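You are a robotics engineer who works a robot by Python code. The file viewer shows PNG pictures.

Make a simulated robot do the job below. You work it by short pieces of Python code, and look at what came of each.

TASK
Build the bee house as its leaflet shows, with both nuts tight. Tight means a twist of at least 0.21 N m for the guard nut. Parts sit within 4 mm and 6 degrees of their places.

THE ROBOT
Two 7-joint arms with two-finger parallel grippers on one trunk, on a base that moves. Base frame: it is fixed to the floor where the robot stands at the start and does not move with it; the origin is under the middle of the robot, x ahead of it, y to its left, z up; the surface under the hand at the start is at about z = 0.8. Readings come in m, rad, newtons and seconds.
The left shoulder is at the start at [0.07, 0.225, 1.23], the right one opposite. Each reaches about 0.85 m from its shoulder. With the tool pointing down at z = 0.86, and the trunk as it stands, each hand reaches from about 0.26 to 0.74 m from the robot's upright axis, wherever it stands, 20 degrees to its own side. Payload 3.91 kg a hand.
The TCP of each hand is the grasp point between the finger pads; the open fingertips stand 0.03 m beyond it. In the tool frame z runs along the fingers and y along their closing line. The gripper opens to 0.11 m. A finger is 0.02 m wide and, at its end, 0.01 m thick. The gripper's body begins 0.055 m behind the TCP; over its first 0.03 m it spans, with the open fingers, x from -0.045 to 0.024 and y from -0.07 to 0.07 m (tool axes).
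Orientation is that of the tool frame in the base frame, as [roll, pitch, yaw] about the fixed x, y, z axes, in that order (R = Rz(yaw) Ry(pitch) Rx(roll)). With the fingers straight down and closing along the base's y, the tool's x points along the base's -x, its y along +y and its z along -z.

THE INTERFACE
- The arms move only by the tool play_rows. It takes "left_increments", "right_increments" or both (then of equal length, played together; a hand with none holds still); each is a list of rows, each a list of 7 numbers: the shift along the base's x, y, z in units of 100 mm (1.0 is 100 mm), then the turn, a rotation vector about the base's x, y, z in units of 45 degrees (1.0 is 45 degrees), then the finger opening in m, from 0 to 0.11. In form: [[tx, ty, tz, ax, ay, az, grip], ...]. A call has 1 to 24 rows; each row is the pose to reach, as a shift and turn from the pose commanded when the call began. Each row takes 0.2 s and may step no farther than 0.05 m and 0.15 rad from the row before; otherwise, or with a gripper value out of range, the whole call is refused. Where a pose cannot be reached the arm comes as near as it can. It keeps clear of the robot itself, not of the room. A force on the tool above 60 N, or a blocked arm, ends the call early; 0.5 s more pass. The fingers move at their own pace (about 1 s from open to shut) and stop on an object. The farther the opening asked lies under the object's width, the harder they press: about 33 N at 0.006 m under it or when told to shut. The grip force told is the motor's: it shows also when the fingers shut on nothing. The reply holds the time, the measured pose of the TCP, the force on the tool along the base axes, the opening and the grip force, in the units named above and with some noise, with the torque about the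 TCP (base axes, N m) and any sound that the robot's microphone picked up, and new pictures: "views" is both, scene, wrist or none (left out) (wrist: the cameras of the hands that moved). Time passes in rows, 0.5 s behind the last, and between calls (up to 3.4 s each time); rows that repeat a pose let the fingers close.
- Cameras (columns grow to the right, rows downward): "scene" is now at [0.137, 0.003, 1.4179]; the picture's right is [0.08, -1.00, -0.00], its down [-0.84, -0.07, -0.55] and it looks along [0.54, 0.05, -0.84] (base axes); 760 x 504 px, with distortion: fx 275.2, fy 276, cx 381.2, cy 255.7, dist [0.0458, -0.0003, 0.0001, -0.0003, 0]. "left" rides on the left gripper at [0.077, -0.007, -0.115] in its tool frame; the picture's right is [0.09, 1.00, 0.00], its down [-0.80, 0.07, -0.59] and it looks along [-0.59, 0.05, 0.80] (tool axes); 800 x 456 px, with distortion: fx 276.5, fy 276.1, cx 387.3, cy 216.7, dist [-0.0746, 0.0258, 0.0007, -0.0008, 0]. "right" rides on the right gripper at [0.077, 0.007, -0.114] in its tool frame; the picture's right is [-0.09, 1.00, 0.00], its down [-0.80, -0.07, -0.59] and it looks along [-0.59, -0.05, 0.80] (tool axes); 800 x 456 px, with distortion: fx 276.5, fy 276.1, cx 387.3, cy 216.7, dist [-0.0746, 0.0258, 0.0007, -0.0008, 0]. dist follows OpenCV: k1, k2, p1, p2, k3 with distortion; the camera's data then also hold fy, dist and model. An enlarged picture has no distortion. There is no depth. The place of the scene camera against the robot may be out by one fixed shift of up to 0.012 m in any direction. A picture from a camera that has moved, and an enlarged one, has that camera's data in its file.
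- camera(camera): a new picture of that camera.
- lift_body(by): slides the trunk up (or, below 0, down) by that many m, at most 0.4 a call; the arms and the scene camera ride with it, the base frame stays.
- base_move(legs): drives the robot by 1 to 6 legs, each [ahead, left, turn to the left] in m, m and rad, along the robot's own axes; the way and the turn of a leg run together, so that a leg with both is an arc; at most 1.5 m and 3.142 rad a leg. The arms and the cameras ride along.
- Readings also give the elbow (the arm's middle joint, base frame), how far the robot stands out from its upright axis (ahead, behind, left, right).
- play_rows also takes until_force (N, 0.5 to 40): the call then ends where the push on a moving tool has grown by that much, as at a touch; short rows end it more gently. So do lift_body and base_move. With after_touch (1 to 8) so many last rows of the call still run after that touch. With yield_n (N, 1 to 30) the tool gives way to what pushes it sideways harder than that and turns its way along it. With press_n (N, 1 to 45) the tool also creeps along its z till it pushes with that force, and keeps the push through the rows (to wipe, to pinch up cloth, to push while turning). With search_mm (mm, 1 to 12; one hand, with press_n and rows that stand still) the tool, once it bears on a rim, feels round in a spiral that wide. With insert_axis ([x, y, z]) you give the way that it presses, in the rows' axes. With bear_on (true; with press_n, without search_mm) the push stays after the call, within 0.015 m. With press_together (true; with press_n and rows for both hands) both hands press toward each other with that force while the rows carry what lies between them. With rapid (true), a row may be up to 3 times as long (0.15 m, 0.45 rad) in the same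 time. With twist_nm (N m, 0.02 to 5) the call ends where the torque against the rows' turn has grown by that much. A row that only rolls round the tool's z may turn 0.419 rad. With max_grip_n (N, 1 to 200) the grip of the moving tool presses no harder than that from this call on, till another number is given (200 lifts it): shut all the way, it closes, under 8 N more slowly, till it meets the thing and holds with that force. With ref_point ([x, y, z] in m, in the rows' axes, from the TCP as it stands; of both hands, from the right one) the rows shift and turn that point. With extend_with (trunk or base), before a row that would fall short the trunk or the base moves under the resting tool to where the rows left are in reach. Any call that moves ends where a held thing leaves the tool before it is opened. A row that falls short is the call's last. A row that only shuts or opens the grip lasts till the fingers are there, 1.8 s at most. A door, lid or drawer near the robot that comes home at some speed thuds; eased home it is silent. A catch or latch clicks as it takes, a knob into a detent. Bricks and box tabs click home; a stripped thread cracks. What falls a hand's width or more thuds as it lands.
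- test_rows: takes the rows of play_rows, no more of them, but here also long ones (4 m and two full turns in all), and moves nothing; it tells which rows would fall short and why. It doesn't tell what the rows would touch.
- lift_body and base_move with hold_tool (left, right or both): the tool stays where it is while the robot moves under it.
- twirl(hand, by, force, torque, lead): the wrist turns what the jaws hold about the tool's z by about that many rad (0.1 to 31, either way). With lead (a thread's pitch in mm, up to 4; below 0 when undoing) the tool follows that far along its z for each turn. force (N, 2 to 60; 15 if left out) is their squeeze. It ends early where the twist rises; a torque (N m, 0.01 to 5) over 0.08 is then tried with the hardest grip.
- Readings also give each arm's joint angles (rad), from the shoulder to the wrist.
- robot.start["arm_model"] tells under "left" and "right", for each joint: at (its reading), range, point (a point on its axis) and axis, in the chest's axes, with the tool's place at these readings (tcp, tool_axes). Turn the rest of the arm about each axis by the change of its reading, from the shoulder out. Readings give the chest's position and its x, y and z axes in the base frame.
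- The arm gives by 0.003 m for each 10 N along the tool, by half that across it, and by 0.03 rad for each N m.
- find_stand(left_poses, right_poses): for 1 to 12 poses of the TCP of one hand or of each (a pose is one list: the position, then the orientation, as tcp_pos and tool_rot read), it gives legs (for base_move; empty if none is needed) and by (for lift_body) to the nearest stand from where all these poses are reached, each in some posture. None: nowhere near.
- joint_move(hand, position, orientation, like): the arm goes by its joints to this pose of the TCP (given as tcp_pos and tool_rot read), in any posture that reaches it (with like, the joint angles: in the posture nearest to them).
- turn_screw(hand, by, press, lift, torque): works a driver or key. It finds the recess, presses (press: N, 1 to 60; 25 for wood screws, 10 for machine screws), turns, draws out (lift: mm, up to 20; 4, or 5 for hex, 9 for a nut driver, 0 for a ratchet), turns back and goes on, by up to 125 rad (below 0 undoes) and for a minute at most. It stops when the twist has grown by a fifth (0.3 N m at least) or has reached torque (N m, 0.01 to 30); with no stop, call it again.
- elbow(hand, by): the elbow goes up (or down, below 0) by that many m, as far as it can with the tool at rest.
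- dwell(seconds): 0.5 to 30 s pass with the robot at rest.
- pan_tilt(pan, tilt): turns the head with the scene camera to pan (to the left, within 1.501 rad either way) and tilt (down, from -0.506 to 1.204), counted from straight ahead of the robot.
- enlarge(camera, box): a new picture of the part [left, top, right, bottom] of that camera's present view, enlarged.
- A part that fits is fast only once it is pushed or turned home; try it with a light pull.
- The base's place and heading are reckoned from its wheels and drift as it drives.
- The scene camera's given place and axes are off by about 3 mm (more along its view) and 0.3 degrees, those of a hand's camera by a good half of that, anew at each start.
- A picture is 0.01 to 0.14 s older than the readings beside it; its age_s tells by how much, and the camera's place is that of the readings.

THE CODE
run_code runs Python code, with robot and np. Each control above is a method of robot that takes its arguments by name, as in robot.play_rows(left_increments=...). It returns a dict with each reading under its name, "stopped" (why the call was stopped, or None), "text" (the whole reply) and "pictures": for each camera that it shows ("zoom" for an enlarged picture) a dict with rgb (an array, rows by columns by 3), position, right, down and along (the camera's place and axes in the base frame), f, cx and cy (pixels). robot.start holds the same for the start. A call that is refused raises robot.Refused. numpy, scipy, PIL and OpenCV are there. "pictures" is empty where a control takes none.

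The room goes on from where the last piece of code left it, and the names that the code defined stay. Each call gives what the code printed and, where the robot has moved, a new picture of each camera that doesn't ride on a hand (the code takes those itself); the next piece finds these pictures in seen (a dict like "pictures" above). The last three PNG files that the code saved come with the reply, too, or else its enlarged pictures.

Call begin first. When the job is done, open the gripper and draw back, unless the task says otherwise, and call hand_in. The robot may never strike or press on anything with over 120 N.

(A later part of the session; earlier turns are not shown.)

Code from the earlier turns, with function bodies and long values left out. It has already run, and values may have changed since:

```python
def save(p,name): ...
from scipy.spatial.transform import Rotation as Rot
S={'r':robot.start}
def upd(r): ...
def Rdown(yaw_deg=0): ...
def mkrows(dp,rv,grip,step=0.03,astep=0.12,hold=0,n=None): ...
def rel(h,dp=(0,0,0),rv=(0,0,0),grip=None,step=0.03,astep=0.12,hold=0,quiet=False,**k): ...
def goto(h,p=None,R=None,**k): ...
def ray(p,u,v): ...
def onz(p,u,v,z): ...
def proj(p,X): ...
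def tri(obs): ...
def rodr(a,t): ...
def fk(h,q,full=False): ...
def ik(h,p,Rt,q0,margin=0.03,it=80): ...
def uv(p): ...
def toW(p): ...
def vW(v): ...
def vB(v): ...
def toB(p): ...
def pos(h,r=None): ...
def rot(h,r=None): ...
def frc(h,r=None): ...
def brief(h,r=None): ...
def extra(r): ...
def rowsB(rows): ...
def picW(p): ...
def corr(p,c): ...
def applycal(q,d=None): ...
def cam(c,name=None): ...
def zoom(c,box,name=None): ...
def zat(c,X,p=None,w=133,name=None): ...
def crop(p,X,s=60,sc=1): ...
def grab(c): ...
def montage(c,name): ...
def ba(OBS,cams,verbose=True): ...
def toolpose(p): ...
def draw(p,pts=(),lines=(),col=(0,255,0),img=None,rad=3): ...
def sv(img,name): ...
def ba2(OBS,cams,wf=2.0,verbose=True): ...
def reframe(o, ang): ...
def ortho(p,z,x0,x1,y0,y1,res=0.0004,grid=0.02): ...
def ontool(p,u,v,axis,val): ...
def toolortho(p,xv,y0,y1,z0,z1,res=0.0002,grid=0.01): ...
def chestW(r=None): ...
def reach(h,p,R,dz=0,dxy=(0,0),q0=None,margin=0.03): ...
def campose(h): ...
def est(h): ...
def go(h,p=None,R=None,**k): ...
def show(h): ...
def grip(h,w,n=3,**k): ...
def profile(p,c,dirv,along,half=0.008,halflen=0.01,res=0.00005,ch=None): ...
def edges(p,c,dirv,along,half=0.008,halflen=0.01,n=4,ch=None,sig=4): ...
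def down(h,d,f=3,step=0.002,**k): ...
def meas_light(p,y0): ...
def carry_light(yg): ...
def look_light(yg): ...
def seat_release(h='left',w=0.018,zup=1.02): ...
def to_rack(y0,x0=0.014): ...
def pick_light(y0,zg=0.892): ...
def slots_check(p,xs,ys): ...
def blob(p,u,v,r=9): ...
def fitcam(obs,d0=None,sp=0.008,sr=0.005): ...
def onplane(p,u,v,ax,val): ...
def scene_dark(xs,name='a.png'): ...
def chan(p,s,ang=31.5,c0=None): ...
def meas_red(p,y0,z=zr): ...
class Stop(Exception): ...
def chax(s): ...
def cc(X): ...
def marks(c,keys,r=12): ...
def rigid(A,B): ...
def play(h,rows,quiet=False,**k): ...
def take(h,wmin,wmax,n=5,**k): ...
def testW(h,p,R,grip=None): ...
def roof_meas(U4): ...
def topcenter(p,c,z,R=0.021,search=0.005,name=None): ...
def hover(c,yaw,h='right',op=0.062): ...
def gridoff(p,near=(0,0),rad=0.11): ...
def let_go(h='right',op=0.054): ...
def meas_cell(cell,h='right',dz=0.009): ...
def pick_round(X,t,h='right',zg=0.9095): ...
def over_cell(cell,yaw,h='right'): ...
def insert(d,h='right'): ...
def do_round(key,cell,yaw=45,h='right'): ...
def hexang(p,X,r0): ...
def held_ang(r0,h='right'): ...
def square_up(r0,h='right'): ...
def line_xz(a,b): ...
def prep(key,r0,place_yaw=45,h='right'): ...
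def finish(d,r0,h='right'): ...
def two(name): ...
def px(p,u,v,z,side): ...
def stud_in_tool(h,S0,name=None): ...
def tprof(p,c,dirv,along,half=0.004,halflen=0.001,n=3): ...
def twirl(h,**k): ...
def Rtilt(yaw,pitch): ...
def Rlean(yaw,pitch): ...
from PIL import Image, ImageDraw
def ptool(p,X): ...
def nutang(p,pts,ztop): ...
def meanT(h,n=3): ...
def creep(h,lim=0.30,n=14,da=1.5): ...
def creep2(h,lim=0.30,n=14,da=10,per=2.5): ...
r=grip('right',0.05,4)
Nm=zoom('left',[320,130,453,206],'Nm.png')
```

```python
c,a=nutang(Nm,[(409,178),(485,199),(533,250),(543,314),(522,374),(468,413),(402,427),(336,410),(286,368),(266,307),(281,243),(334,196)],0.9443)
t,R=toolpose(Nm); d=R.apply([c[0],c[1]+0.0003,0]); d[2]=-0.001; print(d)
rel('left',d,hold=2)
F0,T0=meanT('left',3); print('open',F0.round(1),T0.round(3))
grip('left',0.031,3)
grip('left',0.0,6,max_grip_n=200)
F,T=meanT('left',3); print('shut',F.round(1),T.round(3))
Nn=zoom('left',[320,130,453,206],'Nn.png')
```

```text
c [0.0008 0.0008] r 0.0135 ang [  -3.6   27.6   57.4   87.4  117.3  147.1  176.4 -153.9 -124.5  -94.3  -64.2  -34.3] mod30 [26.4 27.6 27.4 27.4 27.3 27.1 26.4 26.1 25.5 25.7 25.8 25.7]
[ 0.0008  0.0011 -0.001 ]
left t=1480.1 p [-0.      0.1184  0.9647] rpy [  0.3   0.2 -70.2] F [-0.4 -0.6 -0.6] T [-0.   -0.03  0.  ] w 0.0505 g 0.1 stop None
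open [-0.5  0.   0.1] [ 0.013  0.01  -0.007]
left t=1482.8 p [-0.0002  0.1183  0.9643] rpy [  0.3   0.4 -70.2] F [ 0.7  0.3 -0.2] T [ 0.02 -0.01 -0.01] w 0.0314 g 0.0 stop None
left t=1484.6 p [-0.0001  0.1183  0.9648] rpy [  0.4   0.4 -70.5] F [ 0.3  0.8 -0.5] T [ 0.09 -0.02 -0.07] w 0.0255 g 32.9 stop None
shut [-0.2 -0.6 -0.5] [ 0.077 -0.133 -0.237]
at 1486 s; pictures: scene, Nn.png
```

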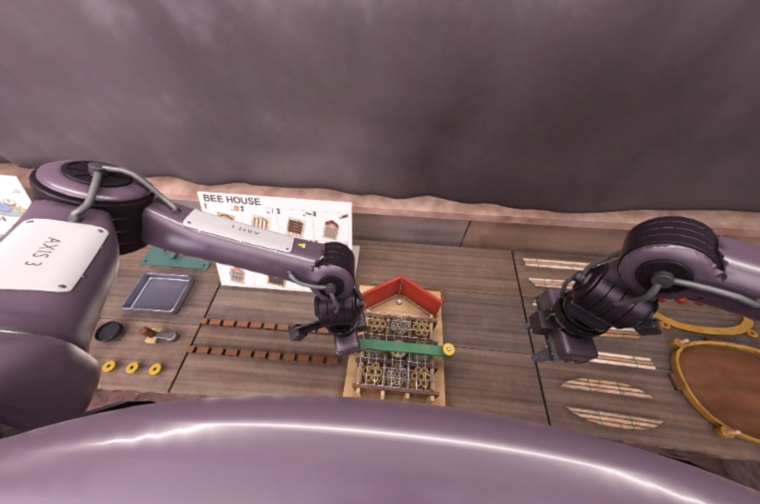

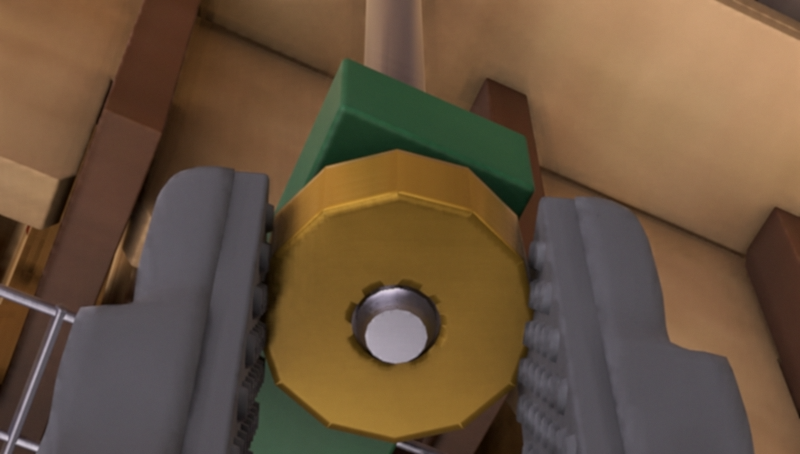

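```python
def creep3(h,lim=0.30,n=14,da=0.5):
    for i in range(n):
        r=rel(h,[0,0,0],[0,0,np.radians(-da)],quiet=True)
        T1=np.array(r[h+'_ft_torque']); Ts=[]
        for k in range(3):
            r=upd(robot.dwell(seconds=0.5)); extra(r); Ts.append(r[h+'_ft_torque'][2])
        print(i,'yaw',(np.degrees(rot(h).as_euler('xyz')[2])+180).round(1),'F',r[h+'_contact_force'],'T1',T1[2],'T',Ts,'w',r[h+'_grip_width'],r[h+'_joint angles'][6])
        if np.mean(Ts)>lim: break
creep3('left',n=16)
No=zoom('left',[320,130,453,206],'No.png')
```

```text
0 yaw 289.1 F [0.3, -0.2, 1.3] T1 -0.07 T [0.05, -0.19, -0.09] w 0.0251 1.735
1 yaw 288.9 F [-0.6, -1.0, 0.0] T1 0.05 T [-0.2, 0.08, -0.27] w 0.0251 1.733
2 yaw 288.4 F [0.9, -0.1, 2.1] T1 0.07 T [-0.04, -0.14, -0.03] w 0.025 1.719
3 yaw 287.9 F [1.6, 2.4, 1.9] T1 0.21 T [0.12, 0.11, 0.12] w 0.025 1.717
4 yaw 287.8 F [-0.6, -0.2, 1.1] T1 0.21 T [0.17, 0.09, -0.05] w 0.025 1.71
5 yaw 287.3 F [0.0, 0.0, 1.6] T1 0.23 T [0.23, 0.19, 0.19] w 0.025 1.702
6 yaw 286.7 F [-0.5, -0.7, 0.8] T1 0.36 T [0.25, 0.36, 0.25] w 0.025 1.7
7 yaw 286.5 F [-0.2, -1.6, 1.6] T1 0.16 T [0.1, 0.14, 0.07] w 0.025 1.698
8 yaw 286.0 F [0.3, -1.1, 1.7] T1 0.44 T [0.31, 0.25, 0.18] w 0.025 1.691
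9 yaw 285.5 F [0.8, 0.0, 1.0] T1 0.36 T [0.35, 0.22, 0.32] w 0.025 1.674
10 yaw 284.9 F [-0.2, 1.2, 1.7] T1 0.38 T [0.32, 0.36, 0.34] w 0.025 1.665
at 1508 s; pictures: scene, No.png
```

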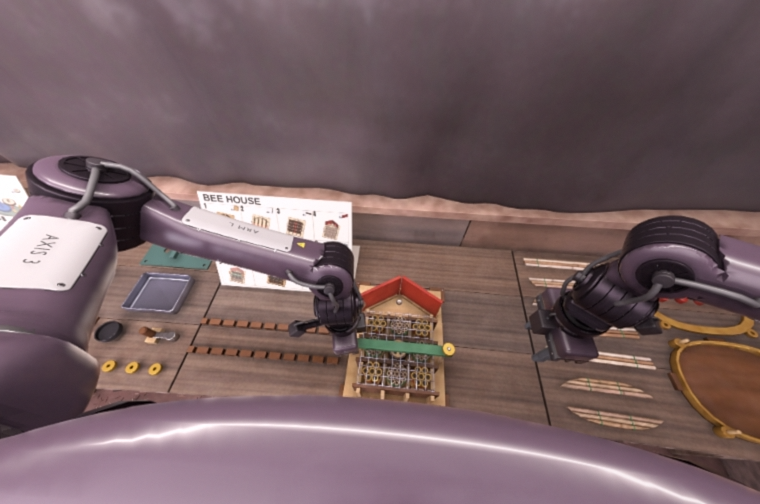

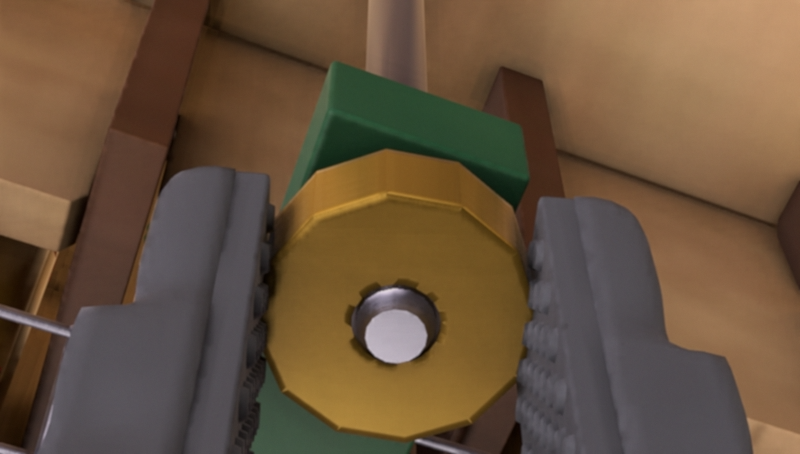

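```python
r=grip('left',0.05,4)
rel('left',[0,0,0.07])
go('left',[0.0,0.28,1.10],Rdown(-90)); grip('left',0.09,3)
Rs2=Rot.from_rotvec([np.radians(58),0,0])*Rdown(90)
testW('right',[0,-0.215,1.02],Rs2); testW('right',[0,-0.205,0.945],Rs2)
```

```text
left t=1508.9 p [-0.      0.1183  0.9642] rpy [  0.    0.2 -75.6] F [-0.6 -1.2  0.9] T [0.02 0.01 0.02] w 0.0502 g 0.0 stop None
left t=1510.0 p [0.0003 0.1171 1.0332] rpy [  0.    0.2 -75.6] F [-0.9 -0.2 -1. ] T [-0.06 -0.04 -0.02] w 0.0502 g 0.1 stop None
left t=1511.7 p [0.0031 0.2806 1.1011] rpy [ -0.1  -0.2 -89.8] F [-0.3 -0.2  0.7] T [ 0.02  0.01 -0.01] w 0.0502 g 0.0 stop None
left t=1513.1 p [0.0015 0.2813 1.1015] rpy [ -0.2  -0.2 -89.8] F [0.2 0.  0.2] T [0.02 0.   0.  ] w 0.0902 g 0.0 stop None
every row is in reach
every row is in reach
at 1513 s; pictures: scene
```

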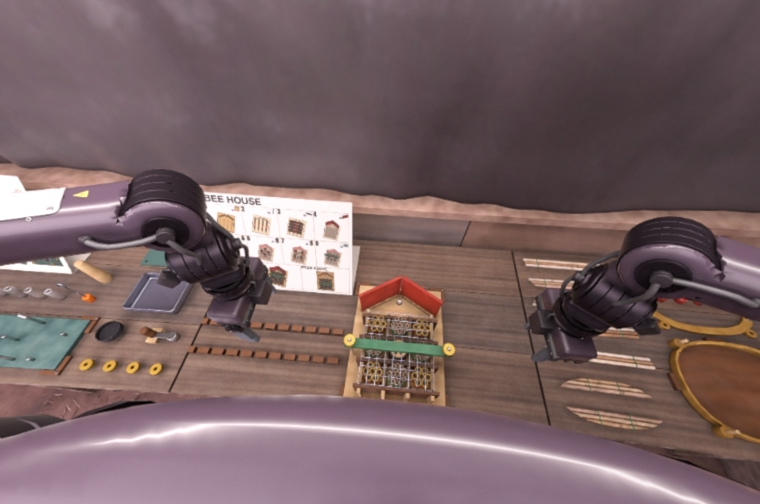

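```python
grip('right',0.10,3)
go('right',[0,-0.225,1.03],Rs2,hold=1)
go('right',[0,-0.21,0.945],Rs2,step=0.015,hold=2); show('right')
p=cam('right'); 
Gr=zat('right',[0,-0.1176,0.932],p=p)
Image.fromarray(Gr['rgb'][::-1,::-1]).save('Gr.png')
Gw=zoom('right',[240,20,580,214])
Image.fromarray(Gw['rgb'][::-1,::-1]).save('Gw.png')
```

```text
right t=1514.9 p [ 0.0002 -0.2593  1.0788] rpy [-0.1 -0.2 90.1] F [-1.  -0.9 -0.3] T [ 0.    0.   -0.01] w 0.0995 g 0.0 stop None
right t=1517.8 p [ 0.0012 -0.2257  1.0287] rpy [ -0.3 -57.9  90.3] F [-0.2 -0.1 -0.6] T [ 0.02 -0.01  0.05] w 0.0995 g 0.0 stop None
right t=1519.6 p [-0.0008 -0.2098  0.9448] rpy [  0.1 -58.2  89.9] F [-0.2 -0.7 -0.7] T [-0.   -0.02  0.02] w 0.0995 g 0.1 stop None
   cam-pose [-0.0014 -0.2094  0.9464] [  0.06 -58.12  89.89]
at 1520 s; pictures: scene, Gr.png, Gw.png
```

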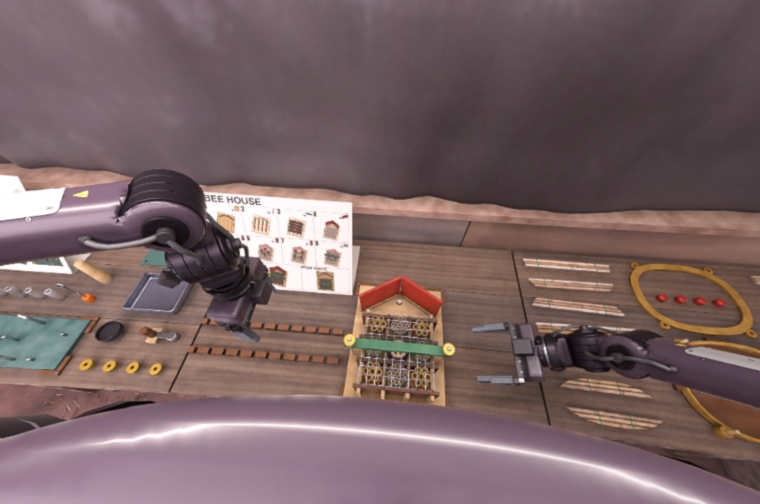

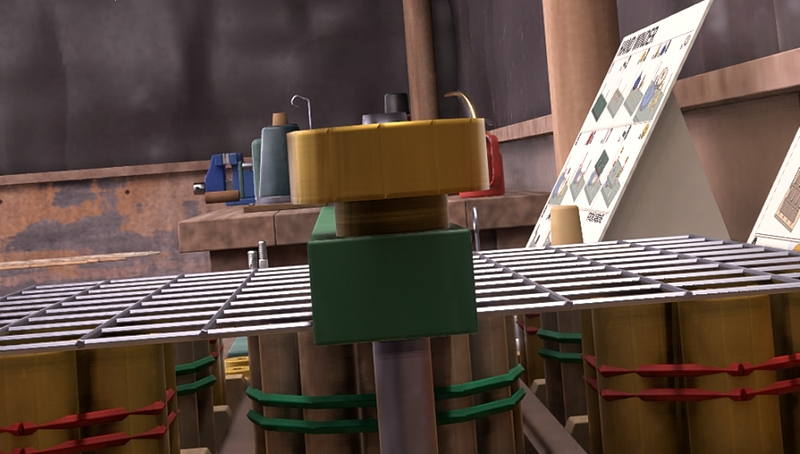

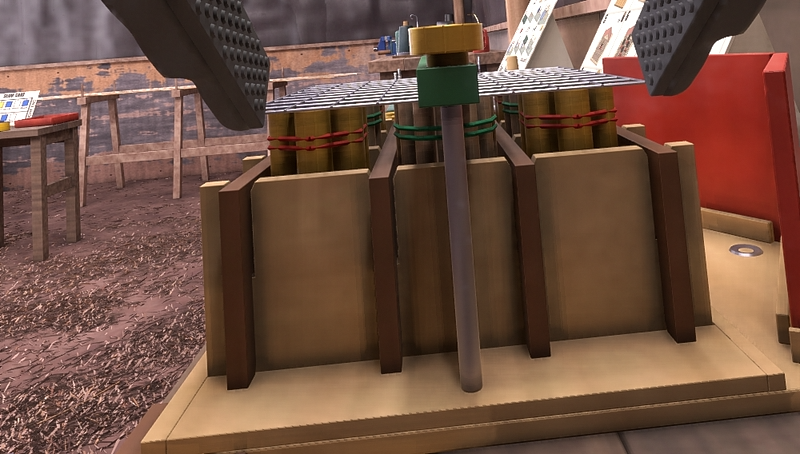

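```python
rel('right',[0,-0.03,0.10])
go('right',[0.0,-0.30,1.14],Rdown(90))
go('left',[-0.06,0.42,1.16],Rdown(-90))
p=cam('scene')
zat('scene',[0.02,0,0.87],p=p,w=230,name='house.png')
zoom('scene',[185,180,365,299],'leaf.png')
```

```text
right t=1521.0 p [ 0.0001 -0.2396  1.0456] rpy [  0.  -58.1  89.7] F [-0.2 -0.6  0.2] T [-0.    0.02  0.01] w 0.0995 g 0.1 stop None
right t=1525.5 p [ 0.002  -0.2994  1.1388] rpy [ 0.1 -0.3 89.9] F [-0.4 -0.3 -0.3] T [ 0.02 -0.   -0.03] w 0.0995 g 0.1 stop None
left t=1526.7 p [-0.0246  0.3383  1.1245] rpy [ -0.2  -0.2 -89.8] F [-1.2 -0.8  0.2] T [-0.05 -0.02  0.02] w 0.0902 g 0.1 stop None
  >> left hand out of reach, approached as far as the arm can: row 3 (row 3: joint 5 at its end (1 is at the shoulder); short by 0.015 m and 0.0 rad)
Traceback (most recent call last):
  File "code173", line 3, in <module>
    go('left',[-0.06,0.42,1.16],Rdown(-90))
    ~~^^^^^^^^^^^^^^^^^^^^^^^^^^^^^^^^^^^^^
  File "code26", line 10, in go
    return rel(h,dp,rv,**k)
  File "code3", line 41, in rel
    r=play(h,mkrows(dp/m,rv/m,g,step,astep,hold if i==m-1 else 0),quiet=quiet or i<m-1,**k)
  File "code78", line 5, in play
    if 'out of reach' in r['text']: raise Stop('out of reach')
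                                    ^^^^^^^^^^^^^^^^^^^^^^^^^^
Stop: out of reach
at 1527 s; pictures: scene
```

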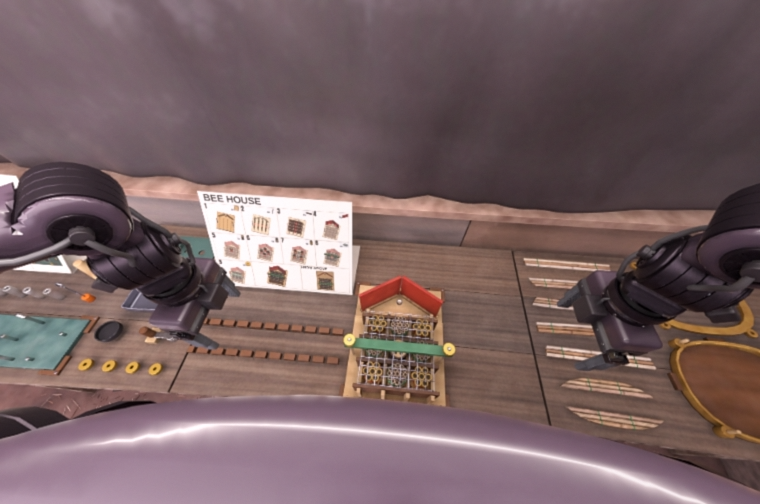

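```python
p=cam('scene')
zat('scene',[0.02,0,0.87],p=p,w=230,name='house.png')
zoom('scene',[185,180,365,299],'leaf.png')
zoom('scene',[250,240,365,300],'leaf2.png')
```

```text
at 1527 s; pictures: house.png, leaf.png, leaf2.png
```

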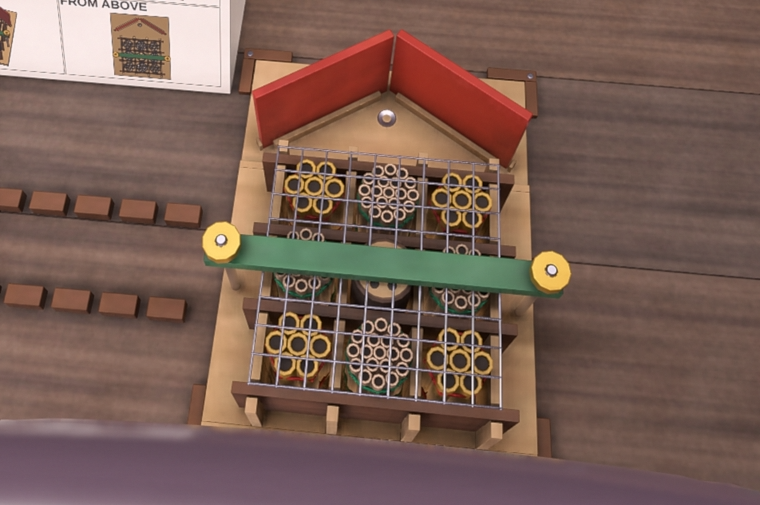

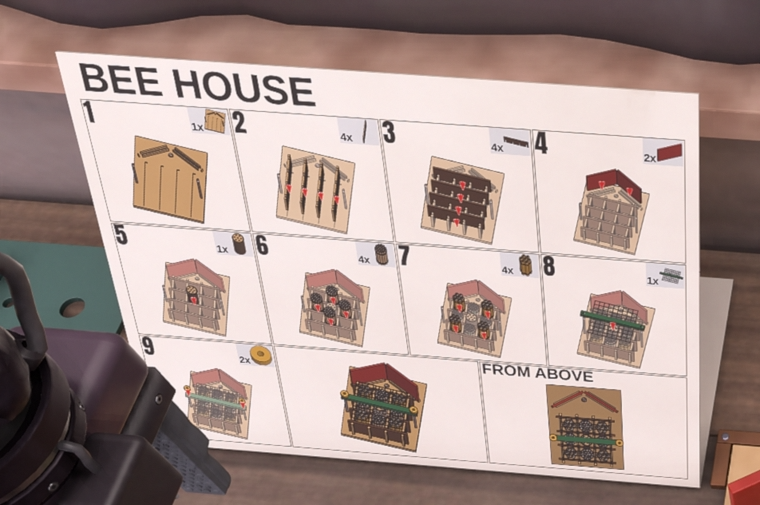

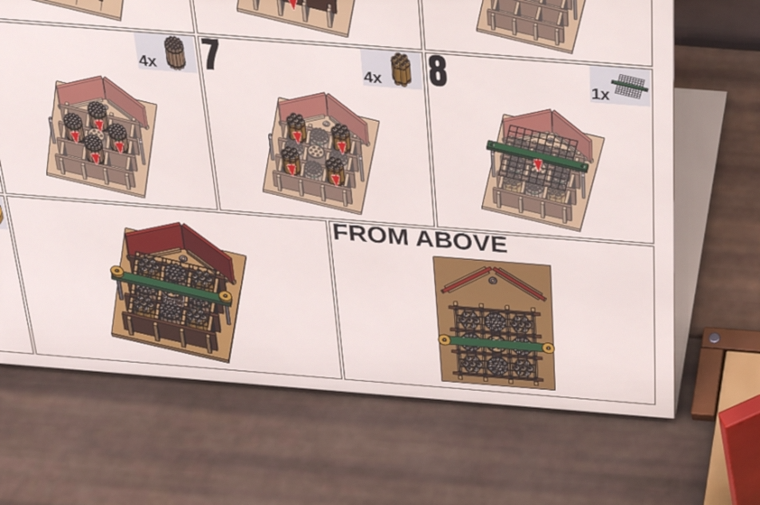

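```python
grip('right',0.05,3)
go('right',[0.0,-0.1176,1.03],Rdown(136),hold=1)
go('right',[0.0,-0.1176,0.99],Rdown(136),step=0.015,hold=1)
goto('right',[0.0007,-0.1186,0.9645],Rdown(136),step=0.006,hold=2); show('right')
Ri=zoom('right',[320,130,453,206],'Ri.png')
```

```text
right t=1528.0 p [ 0.0023 -0.2992  1.1383] rpy [-0.1 -0.3 89.6] F [-0.5  0.7  0.6] T [ 0.   -0.01  0.03] w 0.0502 g 0.2 stop None
right t=1530.6 p [ 0.0004 -0.1504  1.0488] rpy [ -0.1   0.  128.2] F [-0.1 -1.1 -0.2] T [ 0.    0.03 -0.01] w 0.0502 g 0.0 stop None
  >> right hand out of reach, approached as far as the arm can: row 7 (row 7: joint 1, 2 at its end (1 is at the shoulder); short by 0.01 m and 0.035 rad)
Traceback (most recent call last):
  File "code175", line 2, in <module>
    go('right',[0.0,-0.1176,1.03],Rdown(136),hold=1)
    ~~^^^^^^^^^^^^^^^^^^^^^^^^^^^^^^^^^^^^^^^^^^^^^^
  File "code26", line 10, in go
    return rel(h,dp,rv,**k)
  File "code3", line 41, in rel
    r=play(h,mkrows(dp/m,rv/m,g,step,astep,hold if i==m-1 else 0),quiet=quiet or i<m-1,**k)
  File "code78", line 5, in play
    if 'out of reach' in r['text']: raise Stop('out of reach')
                                    ^^^^^^^^^^^^^^^^^^^^^^^^^^
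Stop: out of reach
at 1531 s; pictures: scene
```

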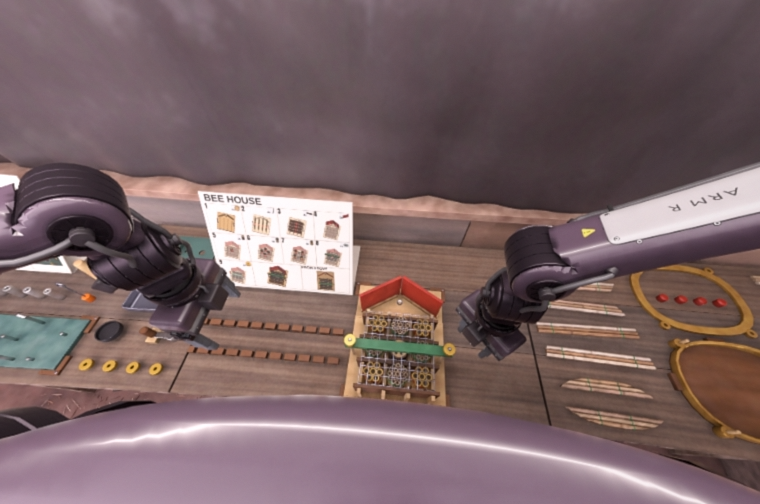

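```python
r=S['r']; print(r['right_joint angles'],r['right_elbow'],r['chest position']); print(robot.start['arm_model']['right']['range'])
testW('right',[0.0,-0.1176,0.965],Rdown(136))
```

```text
[-1.157, 2.559, 0.634, 2.29, -0.813, -0.152, 0.819] [0.4361, -0.3565, 1.5083] [0.2316, 0.0856, 1.4221]
[[-1.15192, 2.96706], [-0.40143, 2.56563], [-2.56563, 2.56563], [0.03491, 2.51327], [-1.46608, 1.46608], [-2.00713, 2.00713], [-3.00197, 3.00197]]
right hand would fall short: row 1, 2, 3, 4, 5, 6, 7, 8, 9, 10 (row 1: joint 1, 2 at its end (1 is at the shoulder); short by 0.008 m and 0.017 rad; another posture of the arm reaches the last pose; with extend_with the robot looks for a place from which the rows are in reach)
at 1531 s; pictures: scene
```

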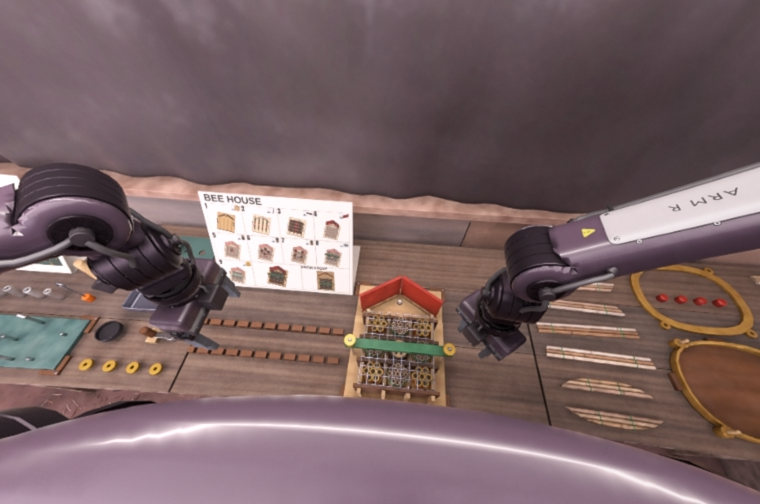

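```python
testW('right',[0.02,-0.28,1.14],Rdown(110))
go('right',[0.02,-0.28,1.14],Rdown(110),hold=1)
r=S['r']; print(r['right_joint angles'])
r=upd(robot.joint_move(hand='right',position=list(r['right_tcp_pos']),orientation=list(r['right_tool_rot']),like=[1.8,1.0,-2.0,2.1,-1.3,-0.1,0.9]))
brief('right'); extra(r); print(r['right_joint angles'])
testW('right',[0.0,-0.1176,0.965],Rdown(136))
```

```text
every row is in reach
right t=1532.6 p [ 0.0212 -0.2787  1.1385] rpy [ -0.2   0.1 110. ] F [ 0.6 -0.6  0.4] T [ 0.02 -0.    0.  ] w 0.0502 g 0.1 stop None
[-0.557, 2.016, 0.337, 2.34, -1.121, 0.086, 0.642]
right t=1538.0 p [ 0.0212 -0.2786  1.1387] rpy [ -0.3   0.1 109.9] F [-0.3 -0.8  1.2] T [-0.   -0.02  0.01] w 0.0502 g 0.0 stop None
[1.787, 1.377, -1.895, 2.304, -1.456, -0.047, 0.574]
every row is in reach
at 1538 s; pictures: scene
```

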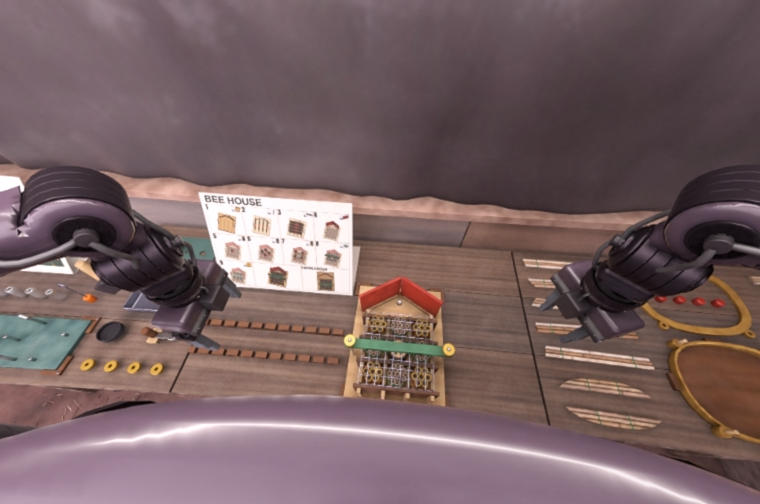

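```python
go('right',[0.0,-0.1176,1.03],Rdown(136),hold=1)
go('right',[0.0,-0.1176,0.99],Rdown(136),step=0.015,hold=1)
goto('right',[0.0007,-0.1186,0.9645],Rdown(136),step=0.006,hold=2); show('right')
Ri=zoom('right',[320,130,453,206],'Ri.png')
```

```text
right t=1540.0 p [ 0.001  -0.1179  1.0281] rpy [  0.3   0.1 135.6] F [0.2 1.  0.2] T [-0.02  0.    0.  ] w 0.0502 g 0.0 stop None
right t=1541.1 p [ 0.0023 -0.1189  0.9908] rpy [ -0.1   0.  136. ] F [-0.4 -0.2  0. ] T [-0.01  0.03  0.03] w 0.0502 g 0.0 stop None
right t=1542.6 p [ 0.0003 -0.1169  0.9646] rpy [ -0.1  -0.1 136. ] F [-0.   0.4 -0.3] T [-0.01 -0.    0.01] w 0.0502 g 0.0 stop None
   cam-pose [-0.0026 -0.1174  0.9648] [ -0.02   0.1  136.25]
at 1543 s; pictures: scene, Ri.png
```

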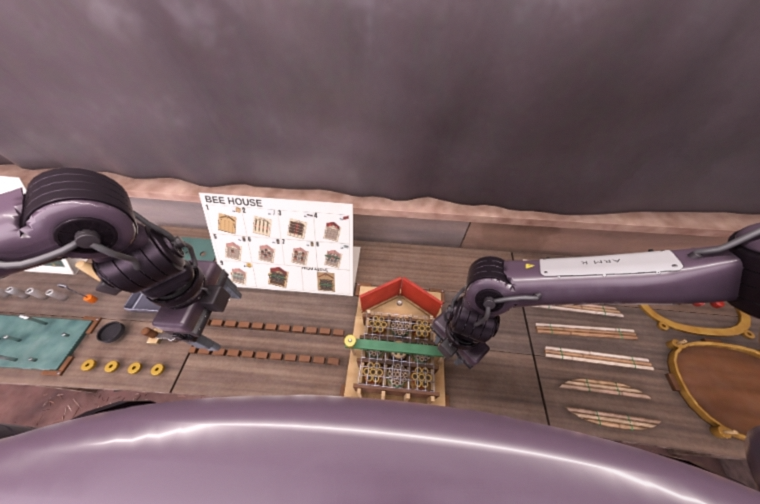

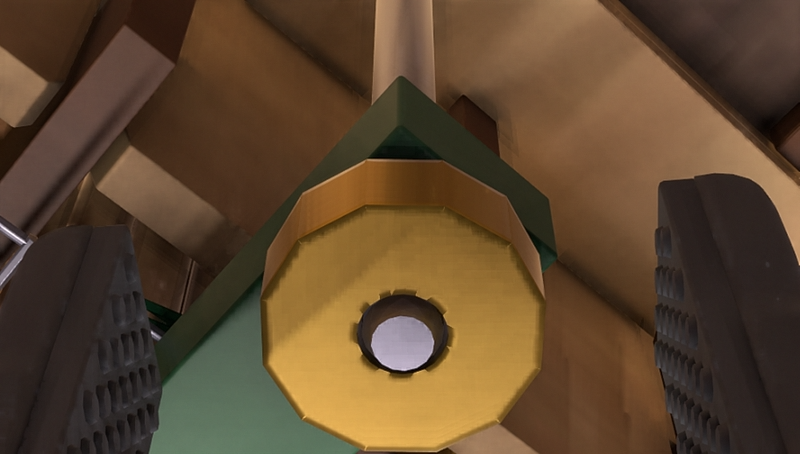

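```python
grip('right',0.031,3); grip('right',0.0,6)
F,T=meanT('right',3); print('shut',F.round(1),T.round(3))
Rj=zoom('right',[320,130,453,206],'Rj.png')
creep3('right',n=14)
Rk=zoom('right',[320,130,453,206],'Rk.png')
```

```text
right t=1543.8 p [ 0.0002 -0.1183  0.965 ] rpy [ -0.1  -0.1 136. ] F [ 0.   0.  -0.1] T [-0.01 -0.02  0.01] w 0.0306 g 0.1 stop None
right t=1545.6 p [-0.0002 -0.118   0.9646] rpy [  0.1   0.1 136.3] F [-1.8 -0.8 -0.2] T [-0.04 -0.    0.04] w 0.0252 g 32.9 stop None
shut [-1.9 -1.  -0.1] [-0.017  0.04   0.043]
0 yaw 136.2 F [-1.2, 1.4, -0.1] T1 0.19 T [0.23, 0.26, 0.28] w 0.0252 0.464
1 yaw 136.0 F [0.1, 0.5, 0.0] T1 0.47 T [0.51, 0.49, 0.48] w 0.0252 0.468
at 1551 s; pictures: scene, Rj.png, Rk.png
```

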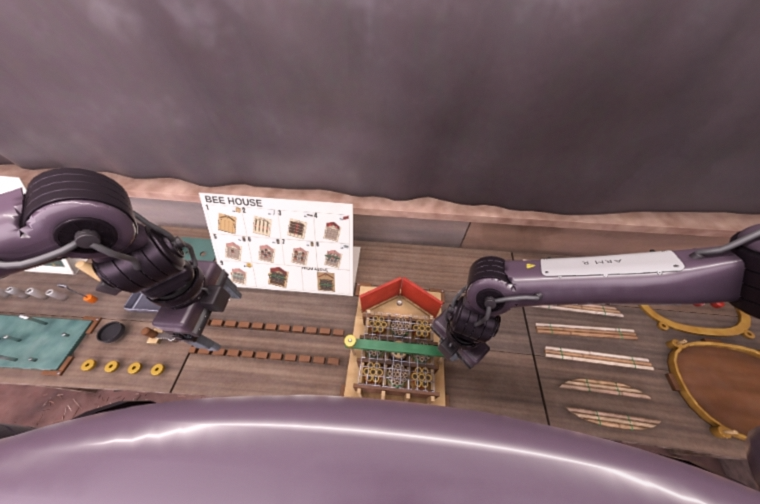

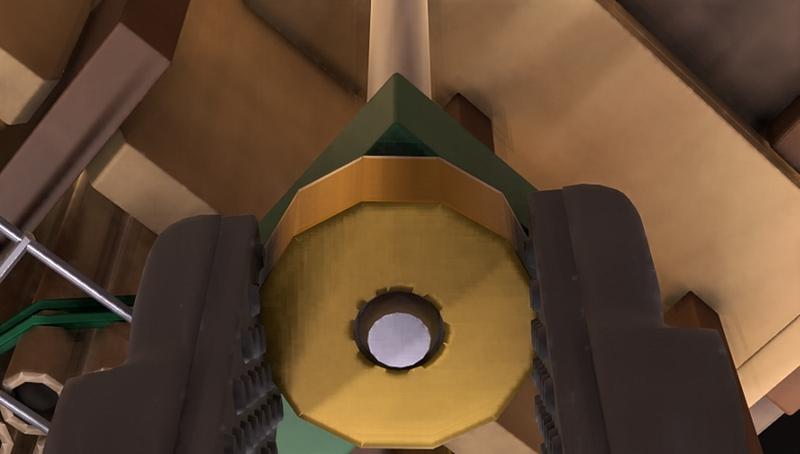

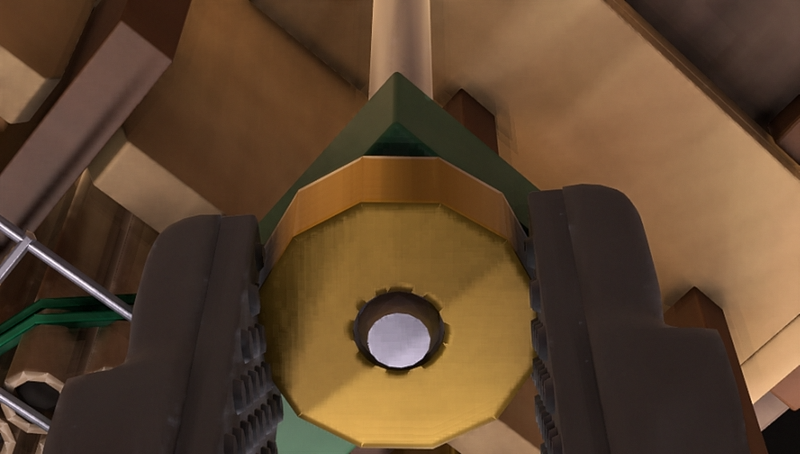

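```python
grip('right',0.06,4)
rel('right',[0,0,0.08])
go('right',[0.02,-0.28,1.12],Rdown(110)); grip('right',0.10,3)
p=cam('scene')
zat('scene',[0.02,0,0.87],p=p,w=230,name='house.png')
two('two.png'); brief('left'); brief('right')
```

```text
right t=1552.4 p [-0.     -0.1183  0.9651] rpy [ -0.3  -0.3 135.1] F [ 0.  -0.2 -0.6] T [0.01 0.   0.  ] w 0.0599 g 0.1 stop None
right t=1553.4 p [-0.0019 -0.1174  1.0457] rpy [ -0.4  -0.2 135. ] F [-0.1  0.2  0.8] T [ 0.   -0.01  0.  ] w 0.0599 g 0.1 stop None
right t=1555.4 p [ 0.0241 -0.2811  1.1182] rpy [ -0.1   0.  110. ] F [0.9 0.2 0.4] T [0.02 0.   0.  ] w 0.0599 g 0.1 stop None
right t=1556.8 p [ 0.0225 -0.2811  1.1197] rpy [ -0.    0.1 110. ] F [ 0.4  0.1 -0.4] T [-0.04 -0.    0.01] w 0.1001 g 0.1 stop None
left t=1556.8 p [-0.0235  0.3375  1.1252] rpy [ -0.2  -0.2 -89.8] F [ 0.2 -1.5 -0.5] T [-0.    0.04 -0.01] w 0.0902 g 0.1 stop None
right t=1556.8 p [ 0.0225 -0.2811  1.1197] rpy [ -0.    0.1 110. ] F [ 0.4  0.1 -0.4] T [-0.04 -0.    0.01] w 0.1001 g 0.1 stop None
at 1557 s; pictures: scene, house.png, two.png
```

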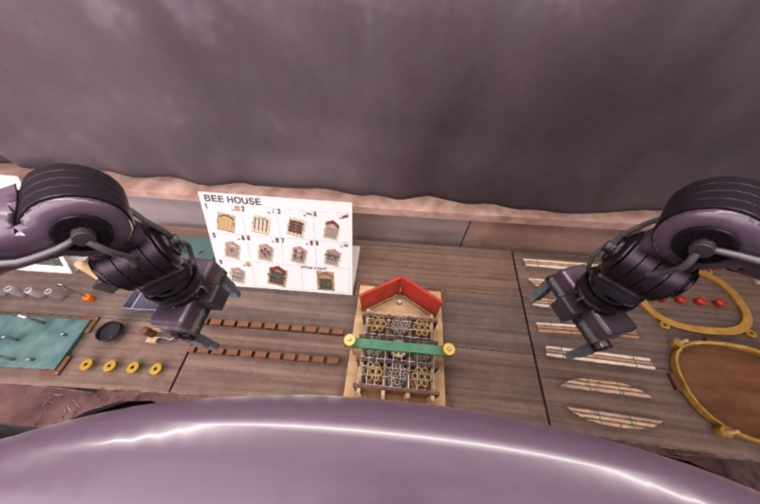

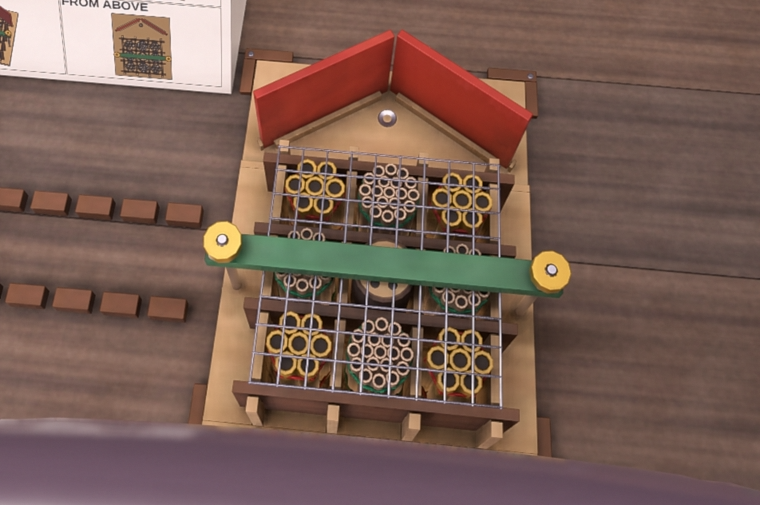

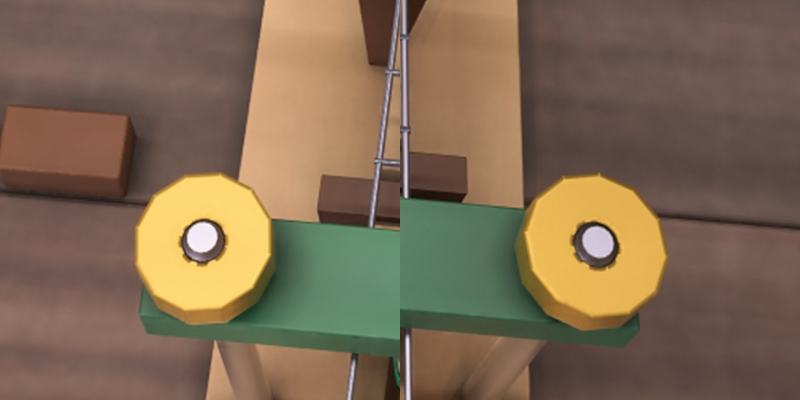

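Request:
hand_in()

```text
Handed in.
```

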